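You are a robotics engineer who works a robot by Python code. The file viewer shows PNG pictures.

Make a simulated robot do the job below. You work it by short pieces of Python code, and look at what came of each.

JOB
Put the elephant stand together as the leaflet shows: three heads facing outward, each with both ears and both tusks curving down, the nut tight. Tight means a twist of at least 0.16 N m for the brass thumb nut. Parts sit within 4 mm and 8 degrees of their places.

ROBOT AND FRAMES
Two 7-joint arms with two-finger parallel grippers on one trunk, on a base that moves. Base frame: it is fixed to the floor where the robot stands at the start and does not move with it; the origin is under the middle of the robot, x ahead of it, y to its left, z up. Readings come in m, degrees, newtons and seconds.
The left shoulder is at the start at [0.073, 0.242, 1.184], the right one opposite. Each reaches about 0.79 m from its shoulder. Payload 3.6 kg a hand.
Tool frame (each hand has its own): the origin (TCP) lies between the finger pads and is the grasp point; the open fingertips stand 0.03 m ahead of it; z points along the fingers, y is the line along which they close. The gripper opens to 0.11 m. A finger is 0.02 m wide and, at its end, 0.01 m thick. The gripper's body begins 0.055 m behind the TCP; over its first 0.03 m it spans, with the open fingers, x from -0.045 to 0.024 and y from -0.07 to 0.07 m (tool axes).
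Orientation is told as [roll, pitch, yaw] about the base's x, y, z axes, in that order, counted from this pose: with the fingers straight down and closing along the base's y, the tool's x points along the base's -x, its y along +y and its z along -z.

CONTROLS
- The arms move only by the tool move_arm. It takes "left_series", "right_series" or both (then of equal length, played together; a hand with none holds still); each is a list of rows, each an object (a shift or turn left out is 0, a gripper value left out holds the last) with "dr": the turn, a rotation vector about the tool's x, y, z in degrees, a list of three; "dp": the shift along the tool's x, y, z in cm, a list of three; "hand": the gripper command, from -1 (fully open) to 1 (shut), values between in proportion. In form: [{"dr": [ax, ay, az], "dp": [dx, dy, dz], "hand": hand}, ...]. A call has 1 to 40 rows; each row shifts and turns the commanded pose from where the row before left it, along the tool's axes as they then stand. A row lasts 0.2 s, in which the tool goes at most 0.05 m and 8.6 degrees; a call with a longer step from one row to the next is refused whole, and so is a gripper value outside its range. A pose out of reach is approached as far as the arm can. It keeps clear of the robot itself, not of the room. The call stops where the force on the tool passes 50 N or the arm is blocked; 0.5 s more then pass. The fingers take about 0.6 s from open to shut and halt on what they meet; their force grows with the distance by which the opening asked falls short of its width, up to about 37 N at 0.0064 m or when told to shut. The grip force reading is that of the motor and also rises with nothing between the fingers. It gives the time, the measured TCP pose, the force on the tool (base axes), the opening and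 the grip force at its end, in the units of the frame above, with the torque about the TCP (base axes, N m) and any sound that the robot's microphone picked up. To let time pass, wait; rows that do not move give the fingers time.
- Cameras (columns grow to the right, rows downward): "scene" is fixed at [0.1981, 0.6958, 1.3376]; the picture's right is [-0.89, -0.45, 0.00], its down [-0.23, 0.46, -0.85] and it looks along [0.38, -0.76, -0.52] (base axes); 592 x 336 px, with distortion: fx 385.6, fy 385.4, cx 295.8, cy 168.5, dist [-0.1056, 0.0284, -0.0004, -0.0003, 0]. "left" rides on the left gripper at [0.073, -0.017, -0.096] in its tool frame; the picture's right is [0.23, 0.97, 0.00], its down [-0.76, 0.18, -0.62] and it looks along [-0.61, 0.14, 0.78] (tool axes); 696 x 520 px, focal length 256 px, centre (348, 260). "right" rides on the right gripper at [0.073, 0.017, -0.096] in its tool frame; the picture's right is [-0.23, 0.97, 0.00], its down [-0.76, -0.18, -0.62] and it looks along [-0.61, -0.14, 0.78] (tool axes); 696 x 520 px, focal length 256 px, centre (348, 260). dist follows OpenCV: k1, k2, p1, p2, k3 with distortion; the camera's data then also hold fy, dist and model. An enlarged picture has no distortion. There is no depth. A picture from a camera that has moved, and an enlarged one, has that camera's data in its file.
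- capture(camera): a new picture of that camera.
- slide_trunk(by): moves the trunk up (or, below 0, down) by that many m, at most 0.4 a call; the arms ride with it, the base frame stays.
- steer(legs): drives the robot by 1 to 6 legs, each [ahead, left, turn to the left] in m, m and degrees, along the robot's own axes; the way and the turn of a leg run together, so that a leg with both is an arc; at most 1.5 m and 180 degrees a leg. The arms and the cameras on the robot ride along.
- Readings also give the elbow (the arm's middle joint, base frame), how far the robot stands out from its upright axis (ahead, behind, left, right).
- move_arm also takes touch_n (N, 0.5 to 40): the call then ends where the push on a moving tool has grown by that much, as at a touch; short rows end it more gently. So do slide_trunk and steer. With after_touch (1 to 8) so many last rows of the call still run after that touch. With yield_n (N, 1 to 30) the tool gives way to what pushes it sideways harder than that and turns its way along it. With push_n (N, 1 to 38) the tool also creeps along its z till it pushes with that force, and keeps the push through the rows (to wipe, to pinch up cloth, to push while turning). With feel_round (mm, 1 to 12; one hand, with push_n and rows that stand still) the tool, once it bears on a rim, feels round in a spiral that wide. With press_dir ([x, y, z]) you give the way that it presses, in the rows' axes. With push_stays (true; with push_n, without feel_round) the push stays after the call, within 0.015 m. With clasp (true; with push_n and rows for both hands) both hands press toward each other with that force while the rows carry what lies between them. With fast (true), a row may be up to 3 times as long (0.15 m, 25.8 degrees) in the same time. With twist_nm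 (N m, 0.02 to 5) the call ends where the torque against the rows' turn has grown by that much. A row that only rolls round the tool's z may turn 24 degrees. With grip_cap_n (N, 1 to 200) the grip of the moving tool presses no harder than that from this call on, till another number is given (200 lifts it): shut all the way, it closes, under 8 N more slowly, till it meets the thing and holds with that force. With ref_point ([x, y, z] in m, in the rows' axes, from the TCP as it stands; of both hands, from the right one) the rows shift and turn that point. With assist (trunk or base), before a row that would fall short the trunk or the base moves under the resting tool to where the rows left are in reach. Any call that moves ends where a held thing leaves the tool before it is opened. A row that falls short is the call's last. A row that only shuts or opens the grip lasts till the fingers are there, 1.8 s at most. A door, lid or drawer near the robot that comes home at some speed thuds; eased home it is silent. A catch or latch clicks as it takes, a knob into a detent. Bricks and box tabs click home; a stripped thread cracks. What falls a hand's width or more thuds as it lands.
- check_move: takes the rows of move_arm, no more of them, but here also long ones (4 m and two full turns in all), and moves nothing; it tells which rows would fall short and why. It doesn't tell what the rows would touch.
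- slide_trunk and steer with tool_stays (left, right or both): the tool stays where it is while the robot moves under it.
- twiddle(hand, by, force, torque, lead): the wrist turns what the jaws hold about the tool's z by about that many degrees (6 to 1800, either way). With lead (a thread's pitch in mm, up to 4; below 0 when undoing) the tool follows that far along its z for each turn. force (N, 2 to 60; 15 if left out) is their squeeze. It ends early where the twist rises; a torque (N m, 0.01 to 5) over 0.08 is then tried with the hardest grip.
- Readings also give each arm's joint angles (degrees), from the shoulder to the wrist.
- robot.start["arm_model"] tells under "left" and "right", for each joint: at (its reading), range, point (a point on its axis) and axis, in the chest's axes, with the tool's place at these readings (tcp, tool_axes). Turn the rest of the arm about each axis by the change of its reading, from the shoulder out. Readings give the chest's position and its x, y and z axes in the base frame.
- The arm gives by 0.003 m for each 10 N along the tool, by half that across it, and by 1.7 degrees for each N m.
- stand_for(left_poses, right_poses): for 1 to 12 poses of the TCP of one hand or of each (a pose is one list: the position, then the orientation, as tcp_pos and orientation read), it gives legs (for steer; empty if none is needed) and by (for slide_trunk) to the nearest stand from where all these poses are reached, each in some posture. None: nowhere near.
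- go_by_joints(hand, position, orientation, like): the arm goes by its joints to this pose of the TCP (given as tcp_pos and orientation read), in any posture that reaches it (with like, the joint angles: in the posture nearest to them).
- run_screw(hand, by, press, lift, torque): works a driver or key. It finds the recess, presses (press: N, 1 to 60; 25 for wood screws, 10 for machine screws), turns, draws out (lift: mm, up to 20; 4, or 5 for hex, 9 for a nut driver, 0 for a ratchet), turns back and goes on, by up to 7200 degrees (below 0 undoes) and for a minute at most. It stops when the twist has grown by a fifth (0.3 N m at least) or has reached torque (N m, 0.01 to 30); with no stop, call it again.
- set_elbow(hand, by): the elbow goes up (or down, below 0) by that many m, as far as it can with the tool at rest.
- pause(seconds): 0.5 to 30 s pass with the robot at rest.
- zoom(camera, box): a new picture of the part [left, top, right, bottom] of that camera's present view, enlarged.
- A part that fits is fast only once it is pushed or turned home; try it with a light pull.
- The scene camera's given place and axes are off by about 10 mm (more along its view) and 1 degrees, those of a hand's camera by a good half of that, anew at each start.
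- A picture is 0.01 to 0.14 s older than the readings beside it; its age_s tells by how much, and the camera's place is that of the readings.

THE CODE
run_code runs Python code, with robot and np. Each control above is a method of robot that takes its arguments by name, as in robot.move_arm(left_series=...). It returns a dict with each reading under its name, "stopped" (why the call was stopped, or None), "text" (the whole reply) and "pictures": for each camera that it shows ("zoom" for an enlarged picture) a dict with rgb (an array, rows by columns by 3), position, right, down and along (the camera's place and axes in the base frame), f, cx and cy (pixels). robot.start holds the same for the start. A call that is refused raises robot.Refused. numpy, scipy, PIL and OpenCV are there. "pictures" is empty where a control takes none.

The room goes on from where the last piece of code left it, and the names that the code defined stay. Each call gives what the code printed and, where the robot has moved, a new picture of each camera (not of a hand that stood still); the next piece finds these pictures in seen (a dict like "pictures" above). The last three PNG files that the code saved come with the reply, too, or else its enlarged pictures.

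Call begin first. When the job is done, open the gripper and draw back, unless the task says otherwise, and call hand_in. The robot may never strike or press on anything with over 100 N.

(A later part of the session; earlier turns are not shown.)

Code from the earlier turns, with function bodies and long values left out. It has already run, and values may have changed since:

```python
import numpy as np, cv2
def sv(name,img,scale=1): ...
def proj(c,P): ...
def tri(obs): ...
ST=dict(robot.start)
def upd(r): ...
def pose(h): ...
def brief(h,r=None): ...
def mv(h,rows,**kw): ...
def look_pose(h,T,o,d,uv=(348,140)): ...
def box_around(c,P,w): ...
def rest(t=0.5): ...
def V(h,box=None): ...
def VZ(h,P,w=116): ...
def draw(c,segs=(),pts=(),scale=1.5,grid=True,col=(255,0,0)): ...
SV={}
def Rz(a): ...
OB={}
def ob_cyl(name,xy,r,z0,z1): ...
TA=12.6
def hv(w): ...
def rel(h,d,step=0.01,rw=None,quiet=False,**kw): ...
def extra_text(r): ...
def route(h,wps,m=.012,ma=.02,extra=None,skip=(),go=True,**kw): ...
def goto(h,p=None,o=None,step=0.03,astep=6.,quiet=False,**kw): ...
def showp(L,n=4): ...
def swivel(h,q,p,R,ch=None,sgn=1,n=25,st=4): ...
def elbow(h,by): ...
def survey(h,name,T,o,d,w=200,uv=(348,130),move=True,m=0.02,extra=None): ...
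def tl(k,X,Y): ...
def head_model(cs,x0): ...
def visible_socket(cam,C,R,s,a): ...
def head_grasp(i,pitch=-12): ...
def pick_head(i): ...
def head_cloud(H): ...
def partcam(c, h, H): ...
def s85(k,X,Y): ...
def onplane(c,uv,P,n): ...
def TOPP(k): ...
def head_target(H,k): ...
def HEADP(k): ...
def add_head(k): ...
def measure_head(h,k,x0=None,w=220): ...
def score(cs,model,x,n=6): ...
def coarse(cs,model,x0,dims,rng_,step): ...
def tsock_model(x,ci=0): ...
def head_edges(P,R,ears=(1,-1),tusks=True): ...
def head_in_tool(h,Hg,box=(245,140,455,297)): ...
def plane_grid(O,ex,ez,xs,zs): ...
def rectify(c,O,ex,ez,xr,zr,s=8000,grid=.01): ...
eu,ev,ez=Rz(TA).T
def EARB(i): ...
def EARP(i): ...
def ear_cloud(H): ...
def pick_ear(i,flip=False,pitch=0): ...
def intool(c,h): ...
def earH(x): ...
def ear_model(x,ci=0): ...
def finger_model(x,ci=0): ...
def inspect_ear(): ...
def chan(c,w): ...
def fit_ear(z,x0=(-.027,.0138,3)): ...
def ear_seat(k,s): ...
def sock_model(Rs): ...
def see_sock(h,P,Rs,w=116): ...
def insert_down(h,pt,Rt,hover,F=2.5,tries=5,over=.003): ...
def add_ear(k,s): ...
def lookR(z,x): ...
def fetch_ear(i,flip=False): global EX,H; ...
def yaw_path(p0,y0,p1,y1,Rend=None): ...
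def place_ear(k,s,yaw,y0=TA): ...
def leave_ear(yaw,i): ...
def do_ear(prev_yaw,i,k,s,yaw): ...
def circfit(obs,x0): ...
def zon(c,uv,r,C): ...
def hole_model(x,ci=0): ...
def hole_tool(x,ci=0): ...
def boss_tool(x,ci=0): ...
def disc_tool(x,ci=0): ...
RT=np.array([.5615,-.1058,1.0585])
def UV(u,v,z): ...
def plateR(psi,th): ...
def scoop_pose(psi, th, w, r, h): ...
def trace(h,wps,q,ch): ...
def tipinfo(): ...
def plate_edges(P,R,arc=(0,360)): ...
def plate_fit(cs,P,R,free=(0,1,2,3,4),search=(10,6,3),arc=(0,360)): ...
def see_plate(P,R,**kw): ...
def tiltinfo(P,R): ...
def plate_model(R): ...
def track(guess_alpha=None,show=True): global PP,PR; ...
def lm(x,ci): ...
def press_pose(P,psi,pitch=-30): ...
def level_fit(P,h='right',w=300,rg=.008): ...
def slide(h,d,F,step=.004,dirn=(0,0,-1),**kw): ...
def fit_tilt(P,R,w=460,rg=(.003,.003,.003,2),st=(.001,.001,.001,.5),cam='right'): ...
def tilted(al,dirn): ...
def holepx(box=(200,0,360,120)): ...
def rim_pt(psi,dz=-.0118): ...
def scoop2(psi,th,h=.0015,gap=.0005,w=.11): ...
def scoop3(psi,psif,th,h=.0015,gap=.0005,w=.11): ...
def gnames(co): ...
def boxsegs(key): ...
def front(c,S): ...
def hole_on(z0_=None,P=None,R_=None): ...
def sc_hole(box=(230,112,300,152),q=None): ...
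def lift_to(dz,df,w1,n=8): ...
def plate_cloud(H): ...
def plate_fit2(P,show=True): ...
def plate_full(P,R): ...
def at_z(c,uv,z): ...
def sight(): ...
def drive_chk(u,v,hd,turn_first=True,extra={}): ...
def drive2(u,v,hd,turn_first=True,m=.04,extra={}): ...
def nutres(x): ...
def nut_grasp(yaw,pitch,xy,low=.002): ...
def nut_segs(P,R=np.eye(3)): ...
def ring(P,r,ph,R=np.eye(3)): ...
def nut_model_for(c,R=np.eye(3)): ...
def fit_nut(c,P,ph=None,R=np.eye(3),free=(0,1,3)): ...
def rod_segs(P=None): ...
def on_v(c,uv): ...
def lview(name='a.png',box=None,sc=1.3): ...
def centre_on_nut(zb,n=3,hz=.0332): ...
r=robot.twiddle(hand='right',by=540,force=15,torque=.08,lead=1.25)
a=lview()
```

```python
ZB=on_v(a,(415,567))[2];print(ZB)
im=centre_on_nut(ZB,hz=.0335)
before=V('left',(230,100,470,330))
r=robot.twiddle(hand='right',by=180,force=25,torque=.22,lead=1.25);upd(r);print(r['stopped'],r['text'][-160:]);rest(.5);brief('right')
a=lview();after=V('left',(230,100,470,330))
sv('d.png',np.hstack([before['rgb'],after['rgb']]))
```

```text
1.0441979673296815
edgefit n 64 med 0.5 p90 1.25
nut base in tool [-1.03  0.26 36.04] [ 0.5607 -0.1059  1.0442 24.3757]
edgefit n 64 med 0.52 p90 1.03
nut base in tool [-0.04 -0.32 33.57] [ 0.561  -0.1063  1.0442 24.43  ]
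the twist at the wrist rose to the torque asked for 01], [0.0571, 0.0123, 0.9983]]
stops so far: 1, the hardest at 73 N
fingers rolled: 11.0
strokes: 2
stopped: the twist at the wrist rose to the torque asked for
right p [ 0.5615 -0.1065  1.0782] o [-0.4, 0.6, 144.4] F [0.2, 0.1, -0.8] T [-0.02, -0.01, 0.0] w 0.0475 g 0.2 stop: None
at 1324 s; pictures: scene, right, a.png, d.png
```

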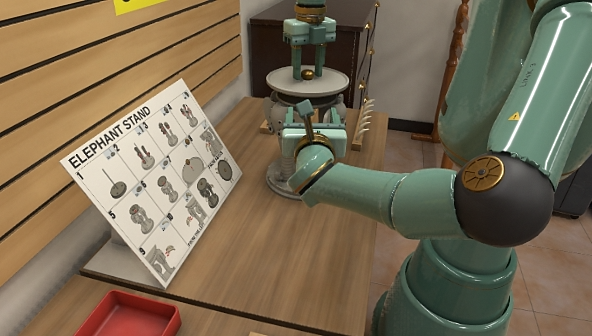

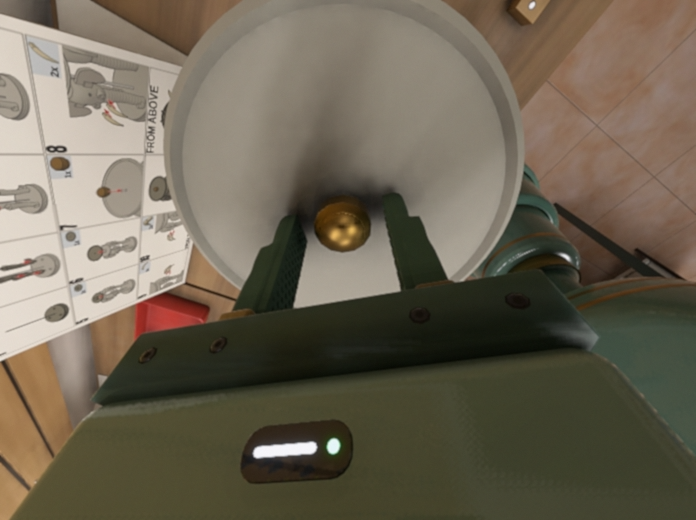

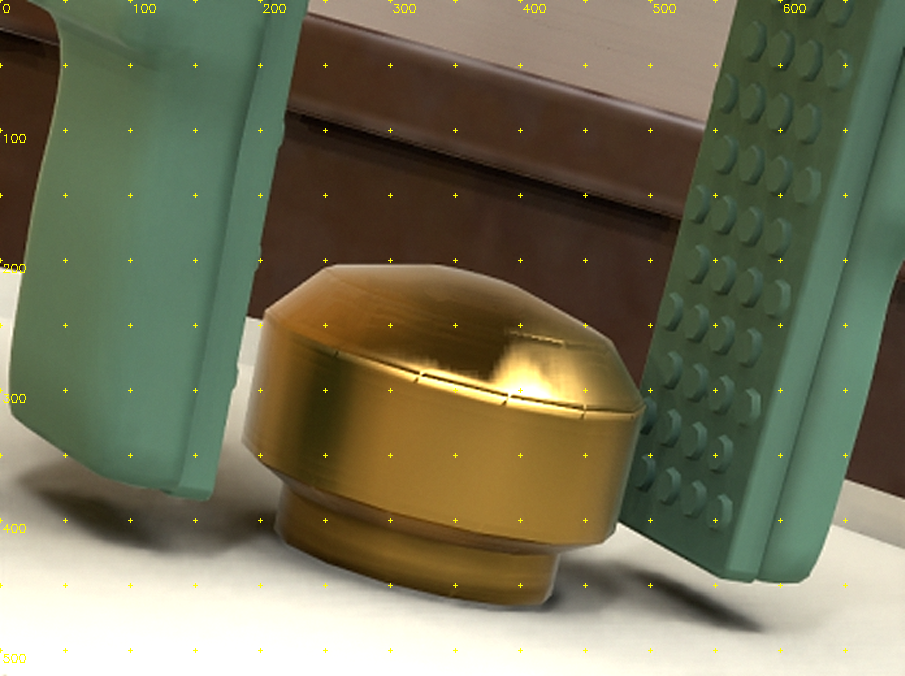

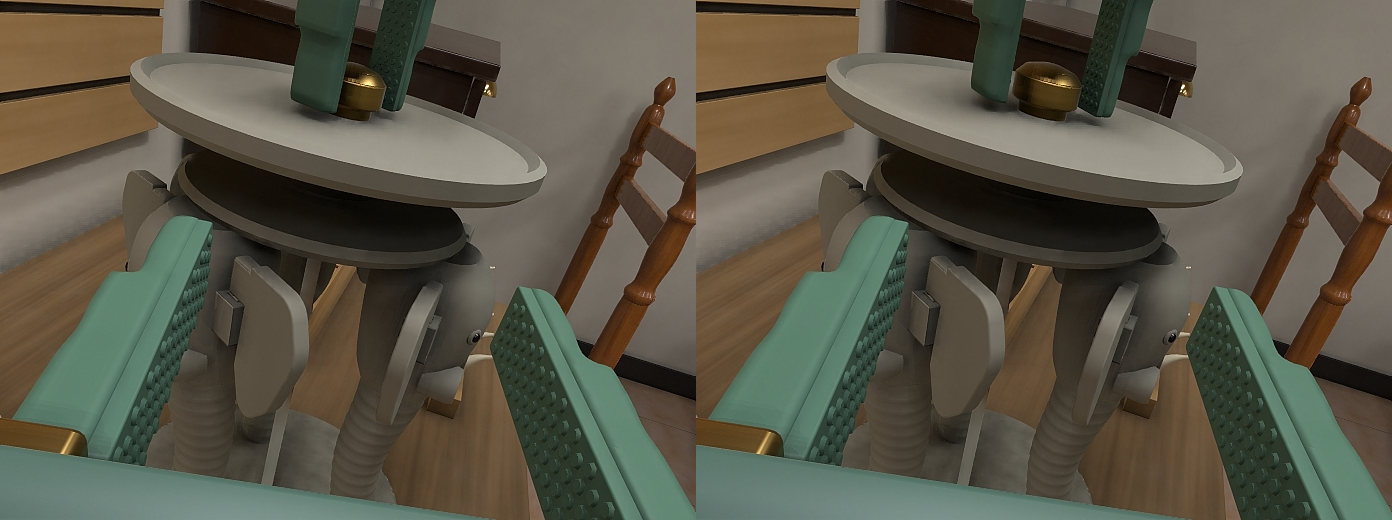

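```python
def avg(h,n=8):
    F=[];T=[]
    for i in range(n): rest(.5);F.append(ST[h+'_wrist_force']);T.append(ST[h+'_wrist_torque'])
    return np.mean(F,0).round(2),np.mean(T,0).round(3)
def nut_phase():
    c=VZ('right',np.r_[RT[:2],ZB+.012],110);x4,im=fit_nut(c,np.r_[RT[:2],ZB]);return x4
x4=nut_phase();k=round((144.4+90-x4[3]-180/14)/(360/14));yw=x4[3]+180/14+k*360/14-90;print(x4,yw)
goto('right',pose('right')[0],[0,0,yw],quiet=True);centre_on_nut(ZB,hz=.0335)
print('free',avg('right'))
BN=box_around(V('left'),np.r_[RT[:2],ZB+.012],45);i0=V('left',BN)
mv('right',[{'hand':hv(.036)},{},{}]);mv('right',[{'hand':1},{},{}]);print('gripped',avg('right'),ST['right_grasp_force']);i1=V('left',BN)
sv('d.png',np.hstack([i0['rgb'],i1['rgb']]))
```

```text
edgefit n 64 med 0.72 p90 1.26
[ 0.5618 -0.106   1.0442  1.7511] 156.03686094781875
edgefit n 72 med 0.79 p90 1.67
nut base in tool [-0.48  0.57 34.7 ] [ 0.561  -0.1066  1.0442  1.7027]
edgefit n 64 med 0.42 p90 1.73
nut base in tool [ 0.79 -0.52 32.32] [ 0.5613 -0.1065  1.0442  1.506 ]
edgefit n 64 med 0.46 p90 1.75
nut base in tool [ 0.53 -0.1  32.81] [ 0.5611 -0.1064  1.0442  1.5136]
free (array([ 0.04, -0.18,  0.16]), array([ 0.009, -0.004,  0.008]))
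gripped (array([1.27, 0.04, 1.2 ]), array([ 0.03 , -0.   , -0.021])) 37.4
at 1338 s; pictures: scene, right, d.png
```

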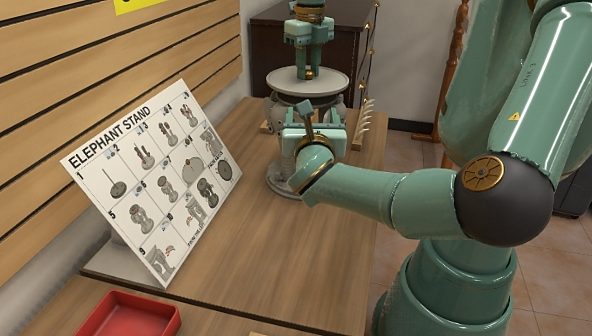

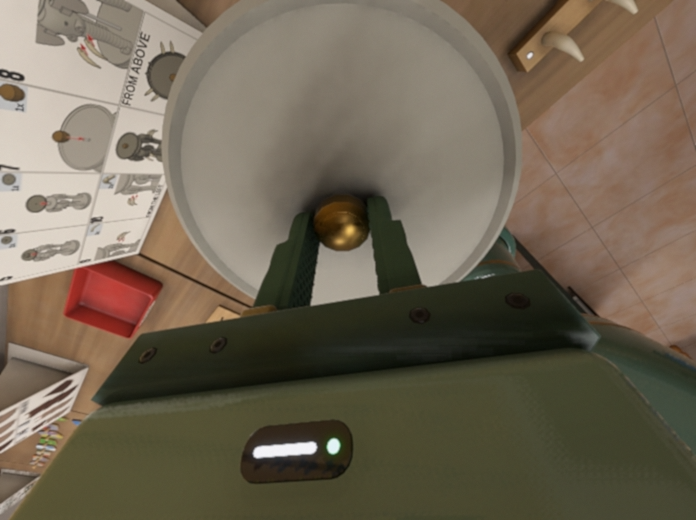

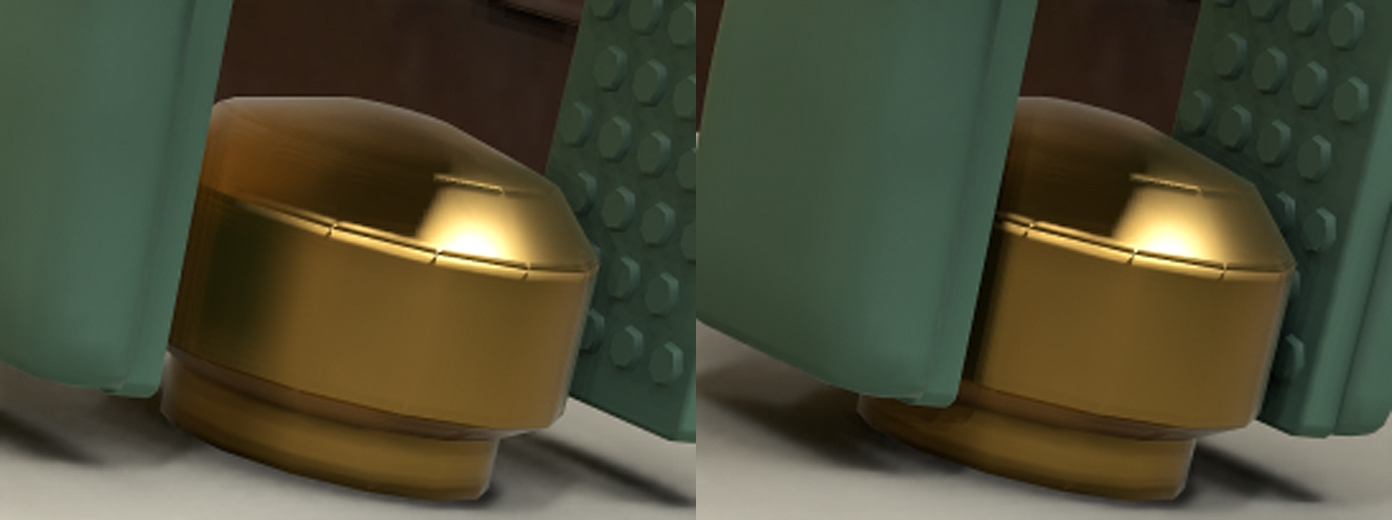

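```python
def vshift(i):
    g0=i1['rgb'][225:290,400:470].mean(2).astype(np.float32);g=i['rgb'][215:300,330:500].mean(2).astype(np.float32)
    m_=cv2.matchTemplate(g,g0,cv2.TM_CCOEFF_NORMED);y,x=np.unravel_index(m_.argmax(),m_.shape);return x-70
for i in range(10):
    mv('right',[{'dr':[0,0,.5]},{}]);F,T=avg('right',6);ii=V('left',BN)
    print(i,F,T,ST['right_orientation'][2],'corner px',vshift(ii))
    if T[2]>.225: break
```

```text
0 [-0.53 -0.88  0.92] [-0.022  0.048  0.097] 155.8 corner px -5
1 [-1.68 -0.43 -0.28] [-0.008  0.04   0.102] 155.5 corner px -4
2 [-1.32 -0.45  1.43] [-0.01   0.02   0.133] 154.9 corner px -5
3 [-0.58 -0.55  1.37] [-0.102  0.043  0.135] 154.4 corner px -5
4 [-0.72 -0.42  1.38] [-0.148  0.062  0.085] 154.0 corner px -6
5 [-1.65 -0.93  0.03] [ 0.003 -0.028  0.1  ] 153.5 corner px -5
6 [-1.15 -0.93  1.05] [-0.002  0.018  0.095] 153.0 corner px -8
7 [-1.28 -1.    0.85] [ 0.058 -0.04   0.115] 152.3 corner px -9
8 [1.52 0.95 1.27] [ 0.023 -0.038  0.11 ] 151.9 corner px -2
9 [1.38 0.9  1.75] [ 0.013 -0.06   0.082] 151.3 corner px -2
at 1374 s; pictures: scene, right, 2513_zoom.png, 2521_zoom.png, 2529_zoom.png
```

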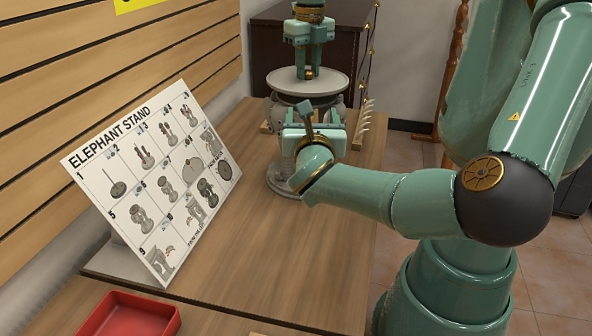

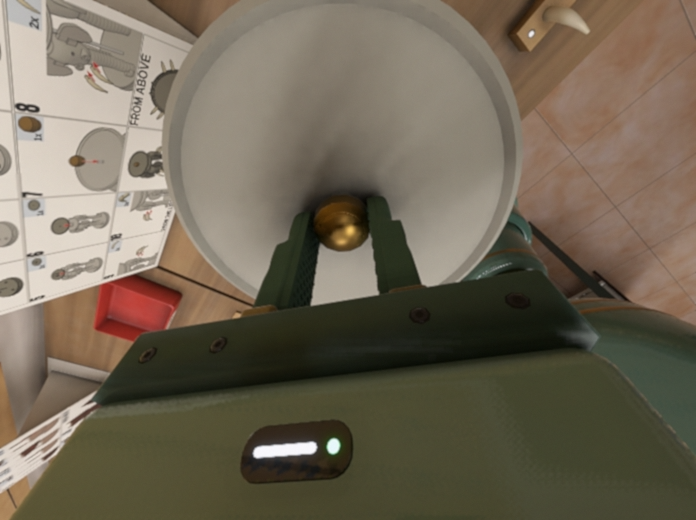

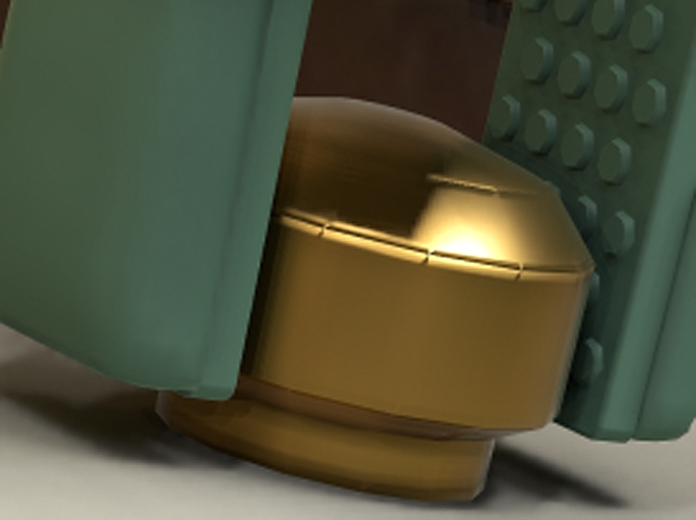

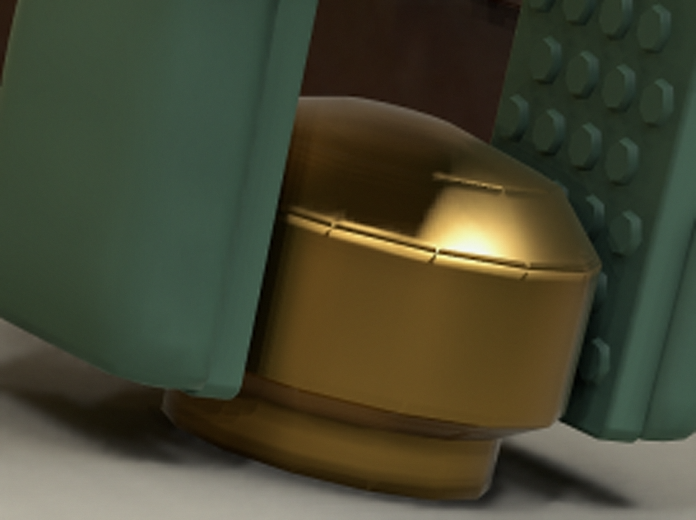

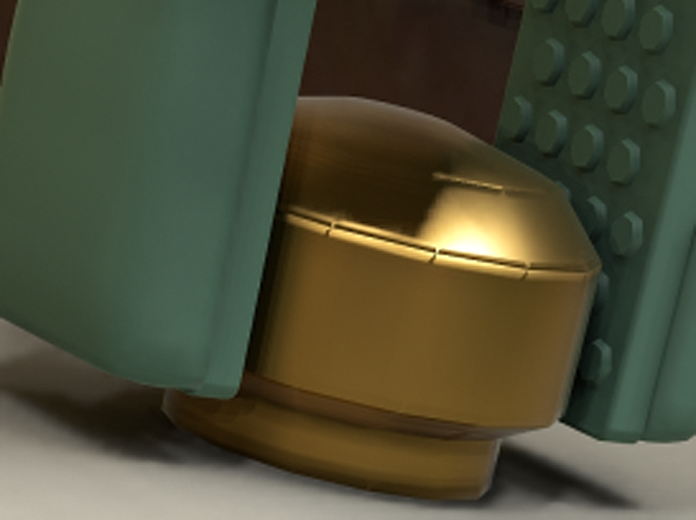

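```python
def tseries(n=10):
    out=[]
    for i in range(n):
        r=robot.pause(seconds=.5);upd(r);out.append((r['clock'],ST['right_wrist_torque'][2]))
    print([f'{t-out[0][0]:.1f}:{v}' for t,v in out])
tseries(8)
r=mv('right',[{'dr':[0,0,1.]}]);print(ST['right_wrist_torque'],ST['right_orientation'],ST['right_gripper_width']);tseries(12)
ii=V('left',BN);print(vshift(ii));sv('d.png',np.hstack([i1['rgb'],ii['rgb']]))
```

```text
['0.0:0.0', '0.5:-0.07', '1.0:0.09', '1.5:0.02', '2.0:-0.05', '2.5:0.08', '3.0:-0.1', '3.6:0.01']
[0.02, 0.04, 0.14] [0.1, 0.0, 150.6] 0.031
['0.0:0.13', '0.5:0.11', '1.0:0.09', '1.5:0.06', '2.1:0.01', '2.6:0.01', '3.1:0.1', '3.6:0.03', '4.1:0.0', '4.6:0.08', '5.1:0.04', '5.6:0.0']
-8
at 1385 s; pictures: scene, d.png
```

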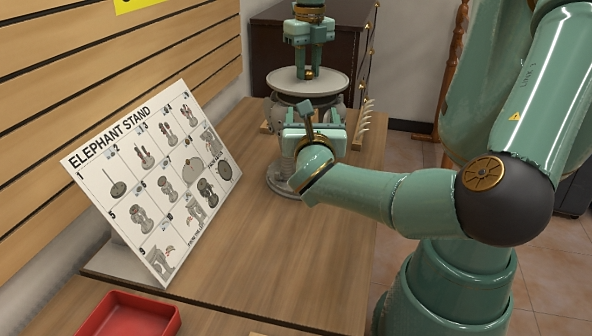

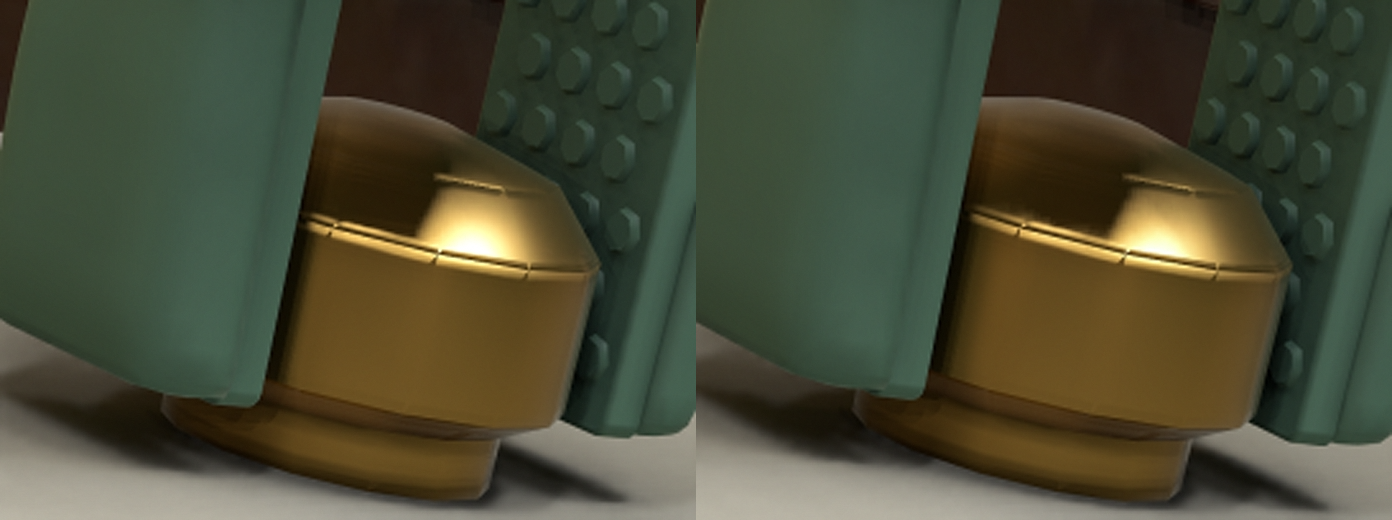

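```python
mv('right',[{'hand':hv(.04)},{},{}]);x4=nut_phase();print(x4)
goto('right',pose('right')[0],[0,0,156],quiet=True);centre_on_nut(ZB,hz=.0335)
mv('right',[{'hand':hv(.036)},{},{}]);mv('right',[{'hand':1},{},{}]);rest(2);brief('right');i1=V('left',BN)
r=mv('right',[{'dr':[0,0,.5]}]*30,twist_nm=.27);brief('right');print(extra_text(r))
ii=V('left',BN);print(vshift(ii));sv('d.png',np.hstack([i1['rgb'],ii['rgb']]))
```

```text
edgefit n 64 med 0.53 p90 1.22
[ 0.561  -0.1058  1.0442  0.48  ]
edgefit n 68 med 0.82 p90 1.46
nut base in tool [-0.03  0.7  34.78] [ 0.5606 -0.1059  1.0442 26.3938]
edgefit n 64 med 0.77 p90 1.48
nut base in tool [-0.51  0.23 33.42] [ 0.5609 -0.1059  1.0442 26.4995]
edgefit n 64 med 0.78 p90 1.51
nut base in tool [-0.45  0.28 33.42] [ 0.5609 -0.1059  1.0442  0.8094]
right p [ 0.5613 -0.1051  1.078 ] o [-0.2, 0.3, 156.0] F [-0.9, 0.9, 1.1] T [0.02, -0.03, 0.0] w 0.0312 g 37.6 stop: None
right p [ 0.5617 -0.1062  1.0769] o [-0.3, 0.2, 141.9] F [1.4, 1.2, 0.5] T [0.04, -0.06, 0.29] w 0.0304 g 36.9 stop: None
["right joints allow a turn about the tool's z of: [100.0, -270.0]", 'stops so far: 1, the hardest at 73 N']
-3
at 1402 s; pictures: scene, right, d.png
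```

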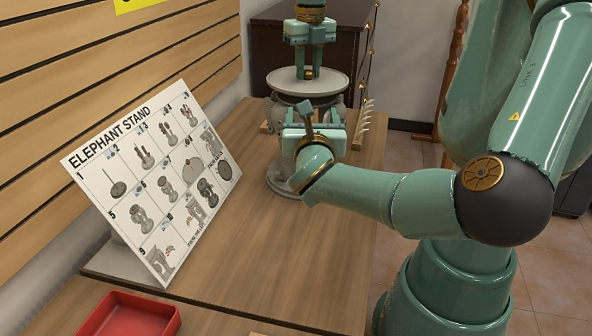

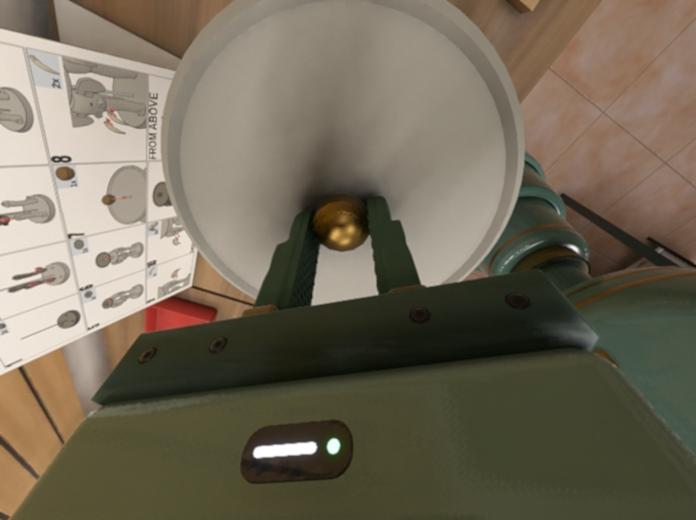

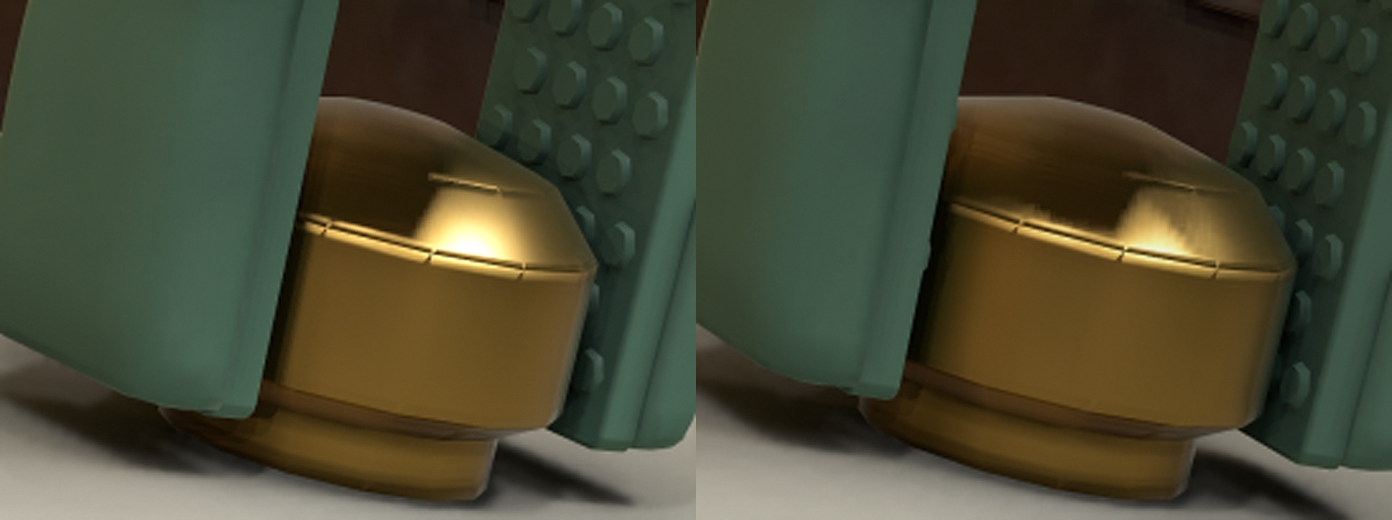

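```python
mv('right',[{'hand':hv(.05)},{},{}]);rel('right',[0,0,.06],step=.01)
ob_cyl('nut',RT,.017,1.044,1.067)
route('right',[(UV(.5,-.45,1.18),[0,0,100])])
pl,Rl=pose('left')
LF=OB['leaflet'][1];print(Rz(-TA)@LF)
oF=lookR(eu+np.array([0,0,-.25]),ez);
for o in ([0,-35,TA],[0,-45,TA+10]):
    route('left',[(pl+ev*.04+ez*.12,[0,40,TA+100]),(UV(.47,.05,1.2),[0,0,TA+50]),(look_pose('left',LF-ez*.04-ev*.02,o,.3,(348,120)),o)],go=False)
```

```text
right p [ 0.561  -0.1067  1.1379] o [-0.3, 0.1, 140.7] F [0.1, 0.4, -0.2] T [-0.01, -0.01, 0.0] w 0.0505 g 0.0 stop: None
right at [ 0.5859 -0.3307  1.1799] [-0.1, 0.1, 100.4] q [106.4, 56.6, -96.0, 107.9, -118.8, 113.0, 105.8] arm plate 0.304 hand {'nut': 0.042, 'rod': 0.052, 'plate': 0.061, 'boss': 0.083}
[0.7659 0.0185 0.8964]
{'E21': 0.069, 'E0-1': 0.069, 'plate': 0.07, 'H2': 0.083} ({'plate': 0.15, 'H2': 0.183, 'disc': 0.192}, array([ 105.,   25., -132.,   88., -133.,   48., -107.]), np.float64(0.0002)) every row is in reach
{'E21': 0.037, 'plate': 0.038, 'H2': 0.056, 'S2': 0.062} ({'plate': 0.088, 'E21': 0.128, 'disc': 0.13}, array([ 105.,   16., -139.,   95., -156.,   63.,  -75.]), np.float64(0.0002)) every row is in reach
at 1406 s; pictures: scene, right
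```

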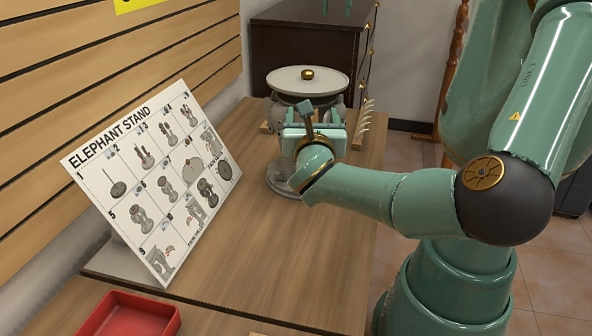

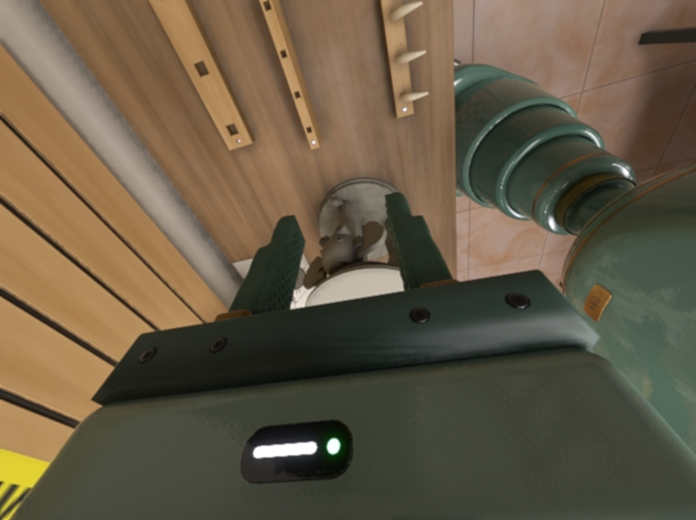

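```python
o=[0,-35,TA]
route('left',[(pl+ev*.04+ez*.12,[0,40,TA+100]),(UV(.47,.05,1.2),[0,0,TA+50]),(look_pose('left',LF-ez*.04-ev*.02,o,.3,(348,120)),o)])
rest(.5);cL=V('left')
C,Rb,hf=OB['leaflet'][1:]
def leaf(y0,y1,x0,x1,s=4000):
    ey=-Rb[:,1];exx=Rb[:,0]
    Q=np.array([C+ey*a+exx*b for a in (y0,y1) for b in (x0,x1)]);q=proj(cL,Q);z=V('left',(*np.clip(q.min(0)-8,0,None),*np.minimum(q.max(0)+8,[696,520])))
    return rectify(z,C,ey,exx,(y0,y1),(x0,x1),s=s,grid=0)
sv('l1.png',leaf(-.21,0,-.15,-.04,5000));sv('l2.png',leaf(0,.21,-.15,-.04,5000));sv('l3.png',leaf(0,.21,-.07,.04,5000))
```

```text
left at [0.6536 0.1516 1.0311] [0.6, -34.8, 12.4] q [101.8, 26.6, -127.1, 87.3, -135.4, 52.4, -110.9] arm plate 0.149 hand {'E21': 0.069, 'E0-1': 0.069, 'plate': 0.07, 'H2': 0.083}
at 1413 s; pictures: scene, left, l1.png, l2.png, l3.png
```

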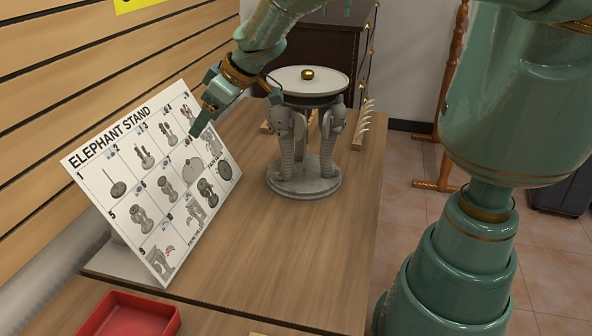

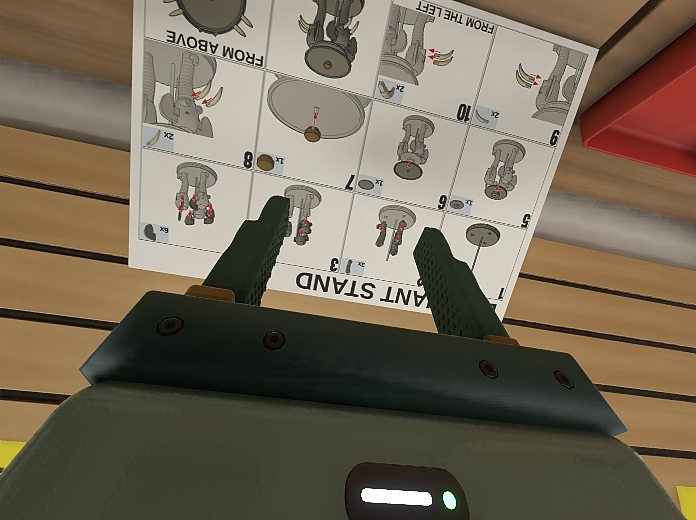

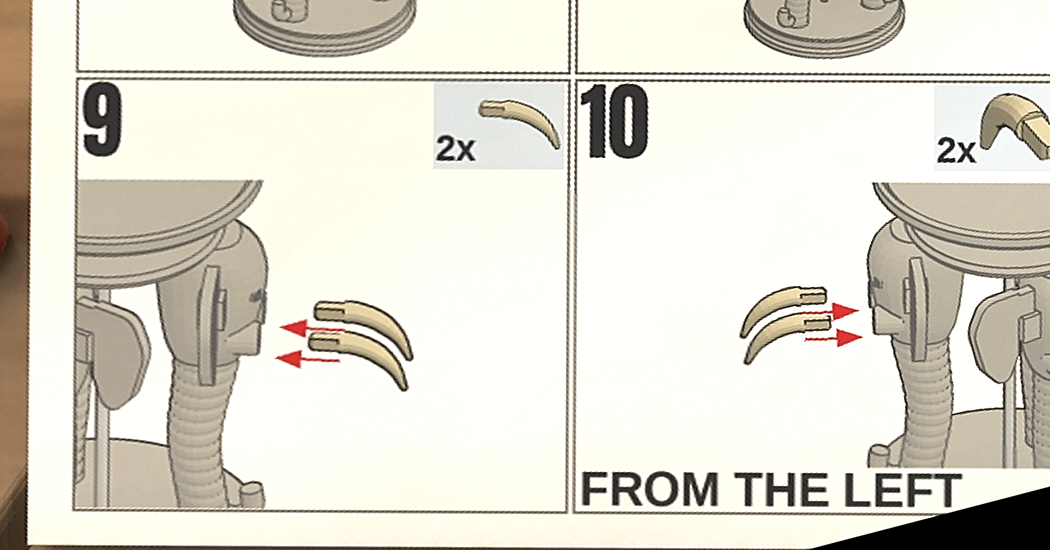

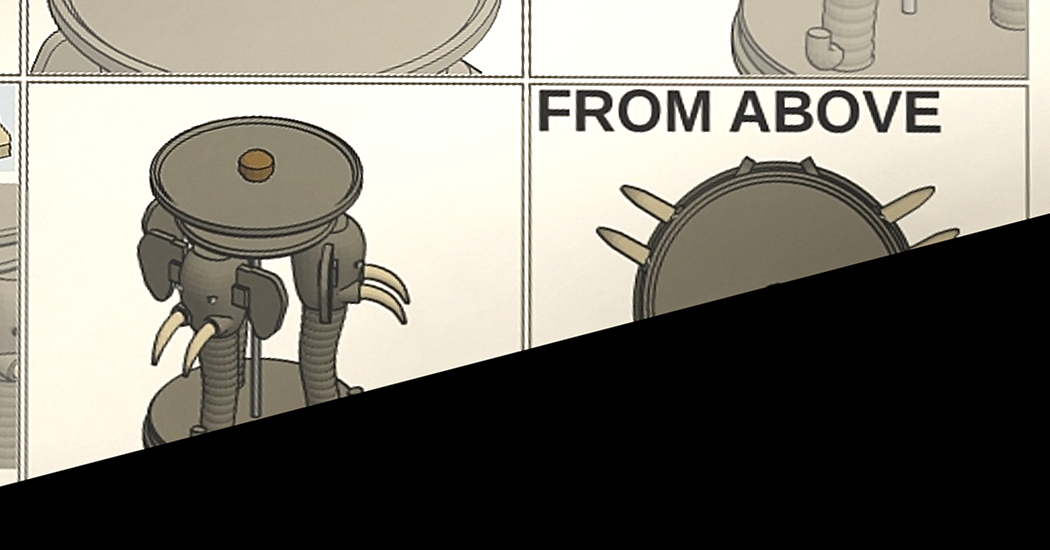

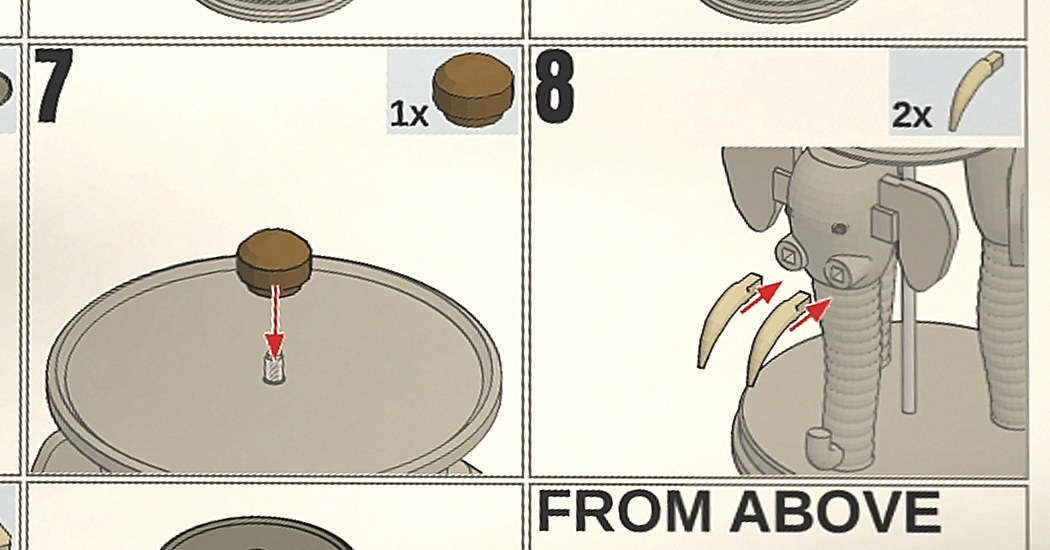

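```python
route('left',[(UV(.47,.05,1.2),[0,0,TA+50])])
SV['tusk']=[]
TT=UV(.40,-.52,.80)
for i,(o,d,T) in enumerate([([0,0,TA+90],.27,UV(.40,-.56,.80)),([0,35,TA+90],.24,UV(.40,-.47,.80)),([0,0,TA+180],.27,UV(.40,-.56,.80))]):
    z=survey('right','tusk',T,o,d,w=330,uv=(348,120),m=.025)
    if z is not None: sv(f't{i}.png',draw(z,scale=1.3));print(ST['right_joint angles'])
```

```text
left at [0.4451 0.1506 1.198 ] [-0.5, -0.2, 62.7] q [130.4, 47.6, -120.1, 116.6, -97.2, 93.4, -96.8] arm plate 0.344 hand {'plate': 0.085, 'H2': 0.101, 'E21': 0.101, 'leaflet': 0.114}
[78.4, 74.1, -104.0, 117.1, -129.9, 79.5, 113.9]
skip view [0, 35, 102.6] route refused {'plate': -0.011, 'E01': -0.004, 'H0': -0.004, 'E1-1': -0.001} ({'plate': -0.023, 'H0': 0.01, 'disc': 0.016}, array([  75.,   20., -119.,  100., -156.,  117.,  141.]), np.float64(0.0)) every row is in reach

[79.9, 81.6, -108.5, 122.0, -131.3, 76.1, 23.3]
at 1420 s; pictures: scene, right, left, t0.png, t2.png
```

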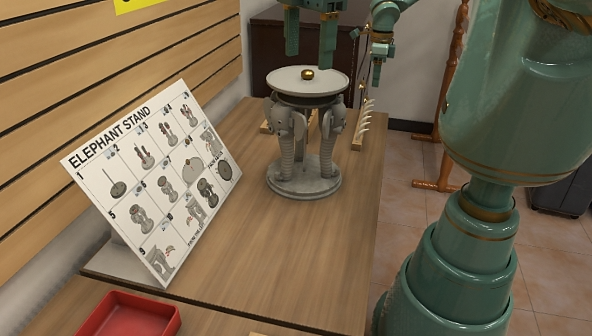

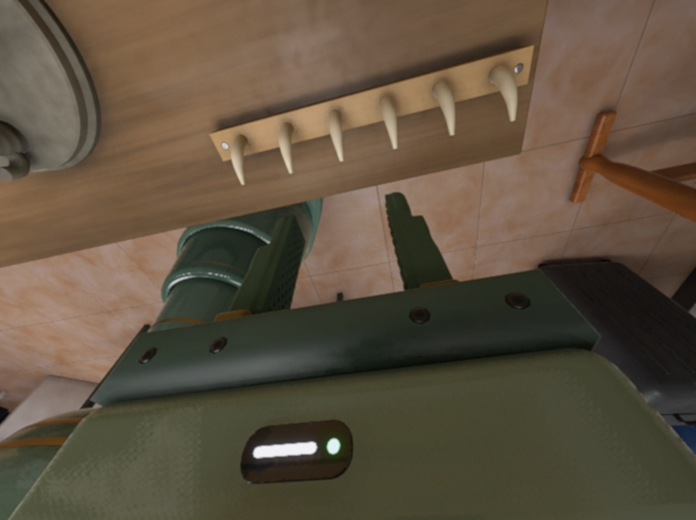

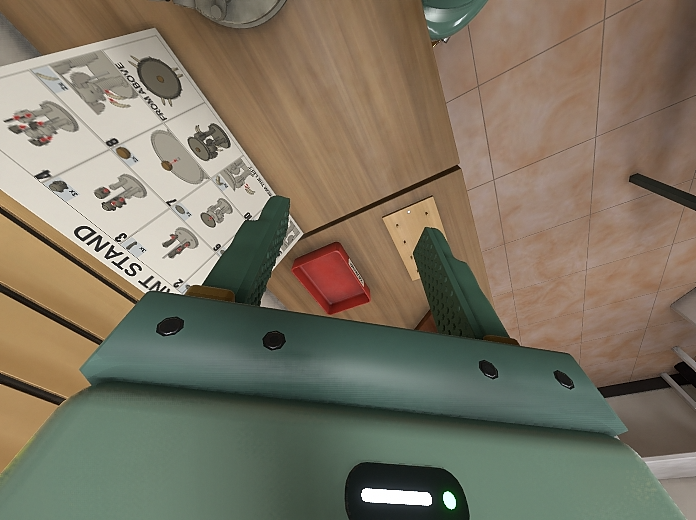

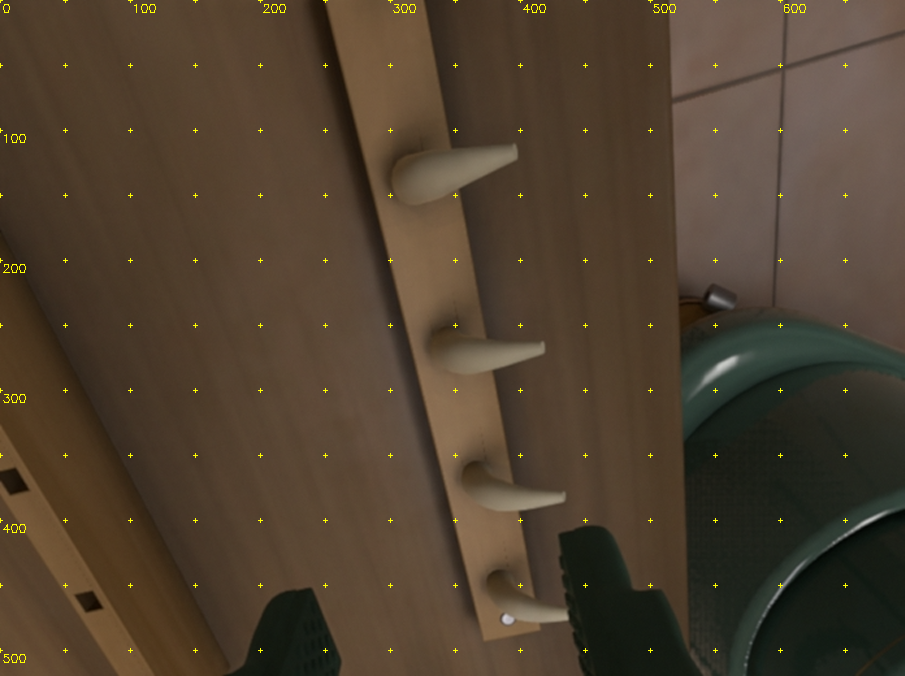

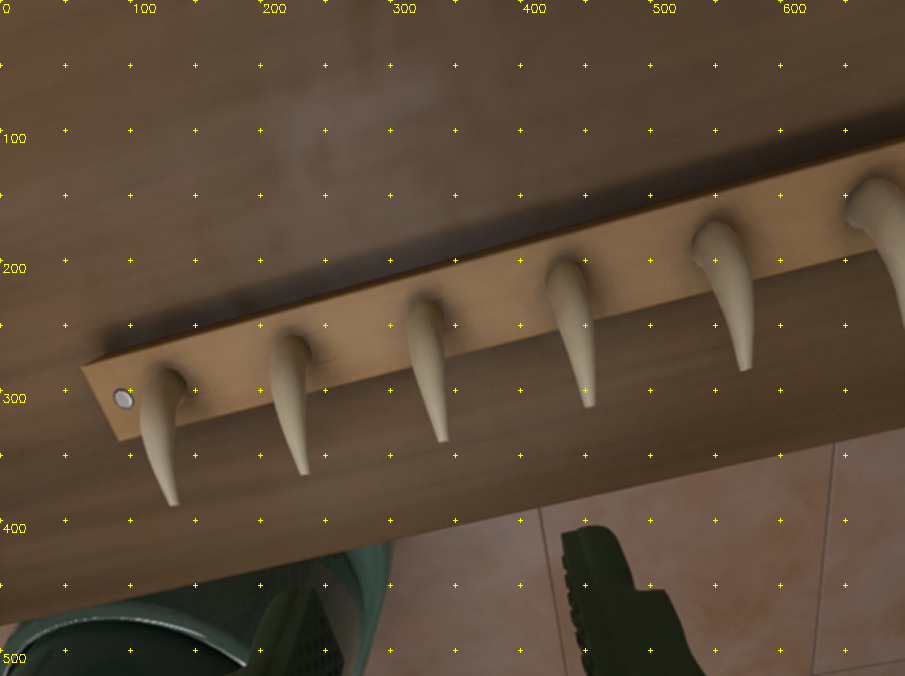

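```python
for i,(o,d,T,w) in enumerate([([0,-45,TA+100],.2,UV(.40,-.45,.805),160),([0,-25,TA+50],.22,UV(.40,-.55,.80),330)]):
    z=survey('right','tusk',T,o,d,w=w,uv=(348,120),m=.02)
    if z is not None: sv(f't{i}.png',draw({**z,'rgb':np.clip(z['rgb']*1.4,0,255).astype(np.uint8)},scale=1.3));print(ST['right_joint angles'])
print(len(SV['tusk']))
```

```text
[57.7, 66.6, -94.1, 85.1, -65.4, 65.6, 50.7]
[58.6, 87.1, -97.4, 111.0, -101.1, 33.9, 138.2]
4
at 1426 s; pictures: scene, right, t0.png, t1.png
```

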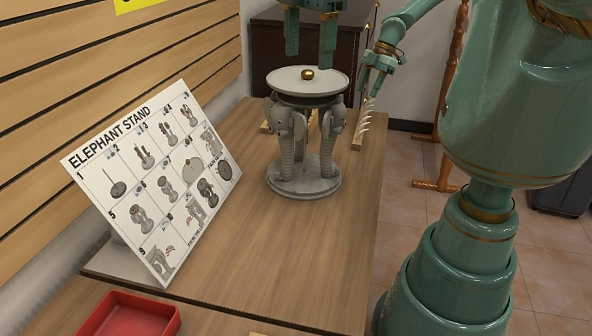

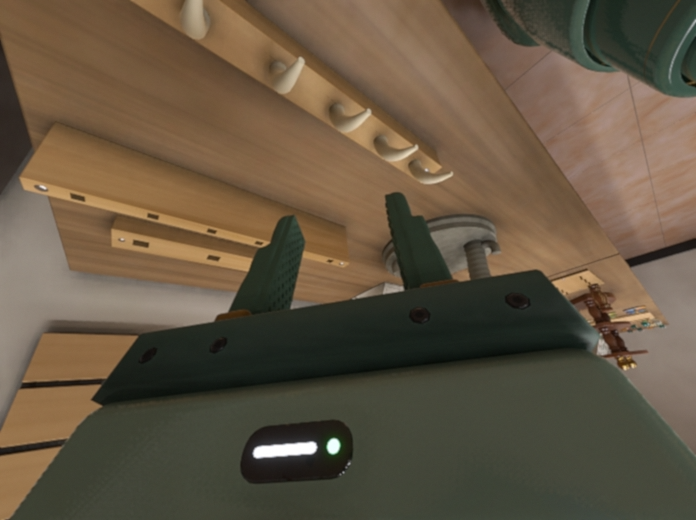

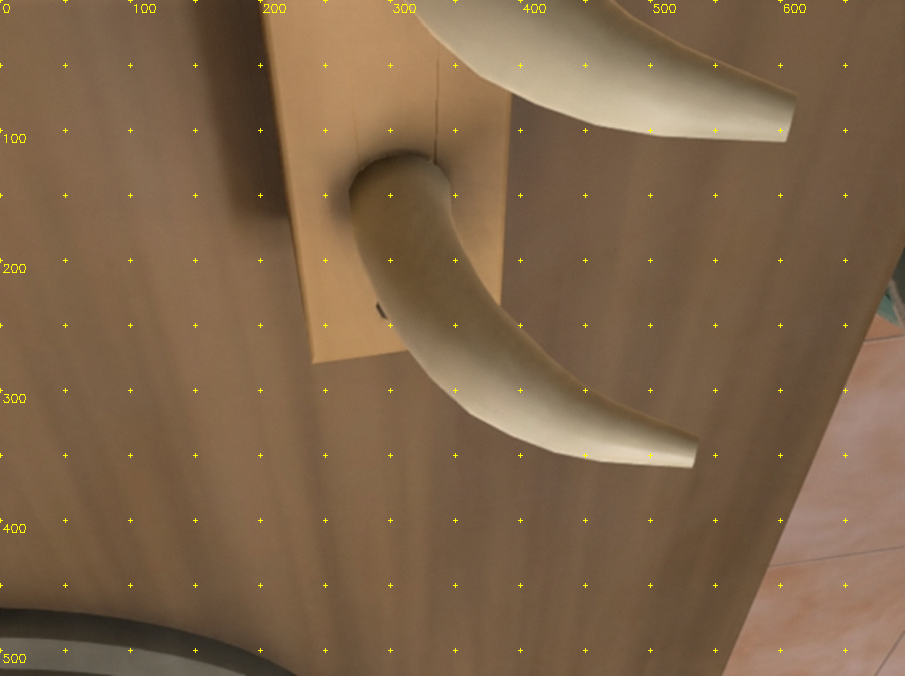

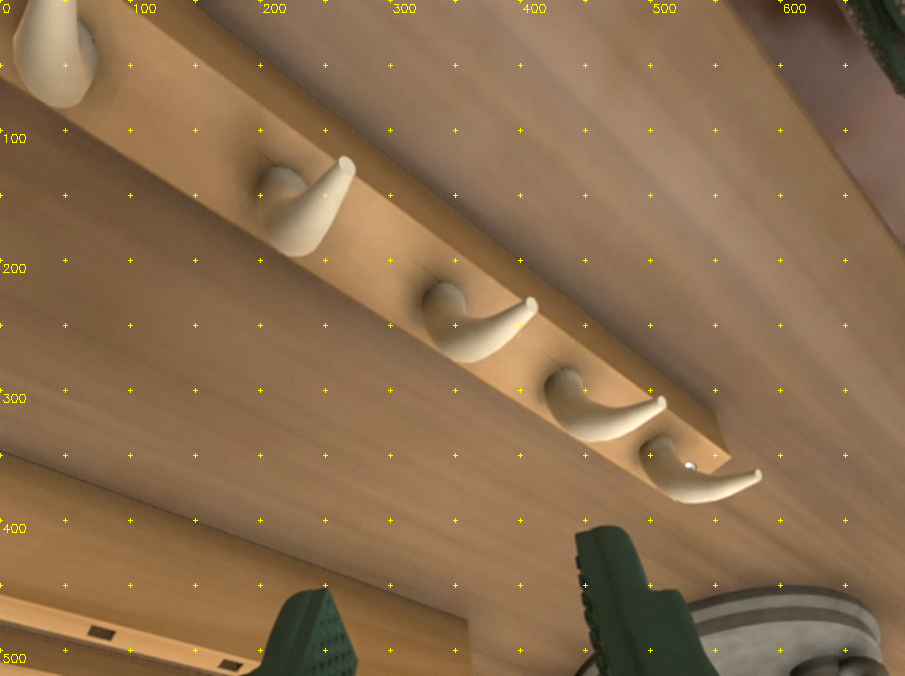

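```python
s0,s1,s2,s3=SV['tusk']
def px(*a): return (np.array(a,float)+.5)/1.3-.5
tips={0:[(s1,174,505),(s2,695,453),(s3,758,476)],1:[(s0,565,496),(s1,305,474),(s2,792,117),(s3,661,403)],2:[(s0,544,348),(s1,443,441),(s3,531,305)],3:[(s0,516,151),(s1,590,407),(s3,346,165)]}
TIP={}
for k,ob in tips.items():
    P,e=tri([(c,px(a,b)) for c,a,b in ob]);TIP[k]=P;print(k,Rz(-TA)@P,e*1000)
for ob in ([(s0,484,640),(s1,81,367),(s2,313,363)],[(s0,540,629),(s1,120,441),(s3,731,457)]):
    P,e=tri([(c,px(a,b)) for c,a,b in ob]);print('corner',Rz(-TA)@P,e*1000)
f1=s1['fullview']
for q in [(534,44),(530,84)]: print(Rz(-TA)@at_z(f1,q,.7806))
```

```text
0 [ 0.3727 -0.4502  0.826 ] [0.4915 0.7983 0.8203]
1 [ 0.3726 -0.5002  0.8259] [0.5524 0.6884 0.7506 0.6697]
2 [ 0.3725 -0.5499  0.8269] [0.7903 0.657  0.4084]
3 [ 0.3723 -0.5997  0.8269] [0.9742 0.7833 0.553 ]
corner [ 0.4176 -0.4211  0.7848] [0.4738 0.5944 0.2947]
corner [ 0.3898 -0.4217  0.7863] [0.911  0.4605 0.7178]
[ 0.4167 -0.7324  0.7806]
[ 0.3868 -0.7348  0.7806]
at 1426 s; pictures: none, as the robot has not moved
```

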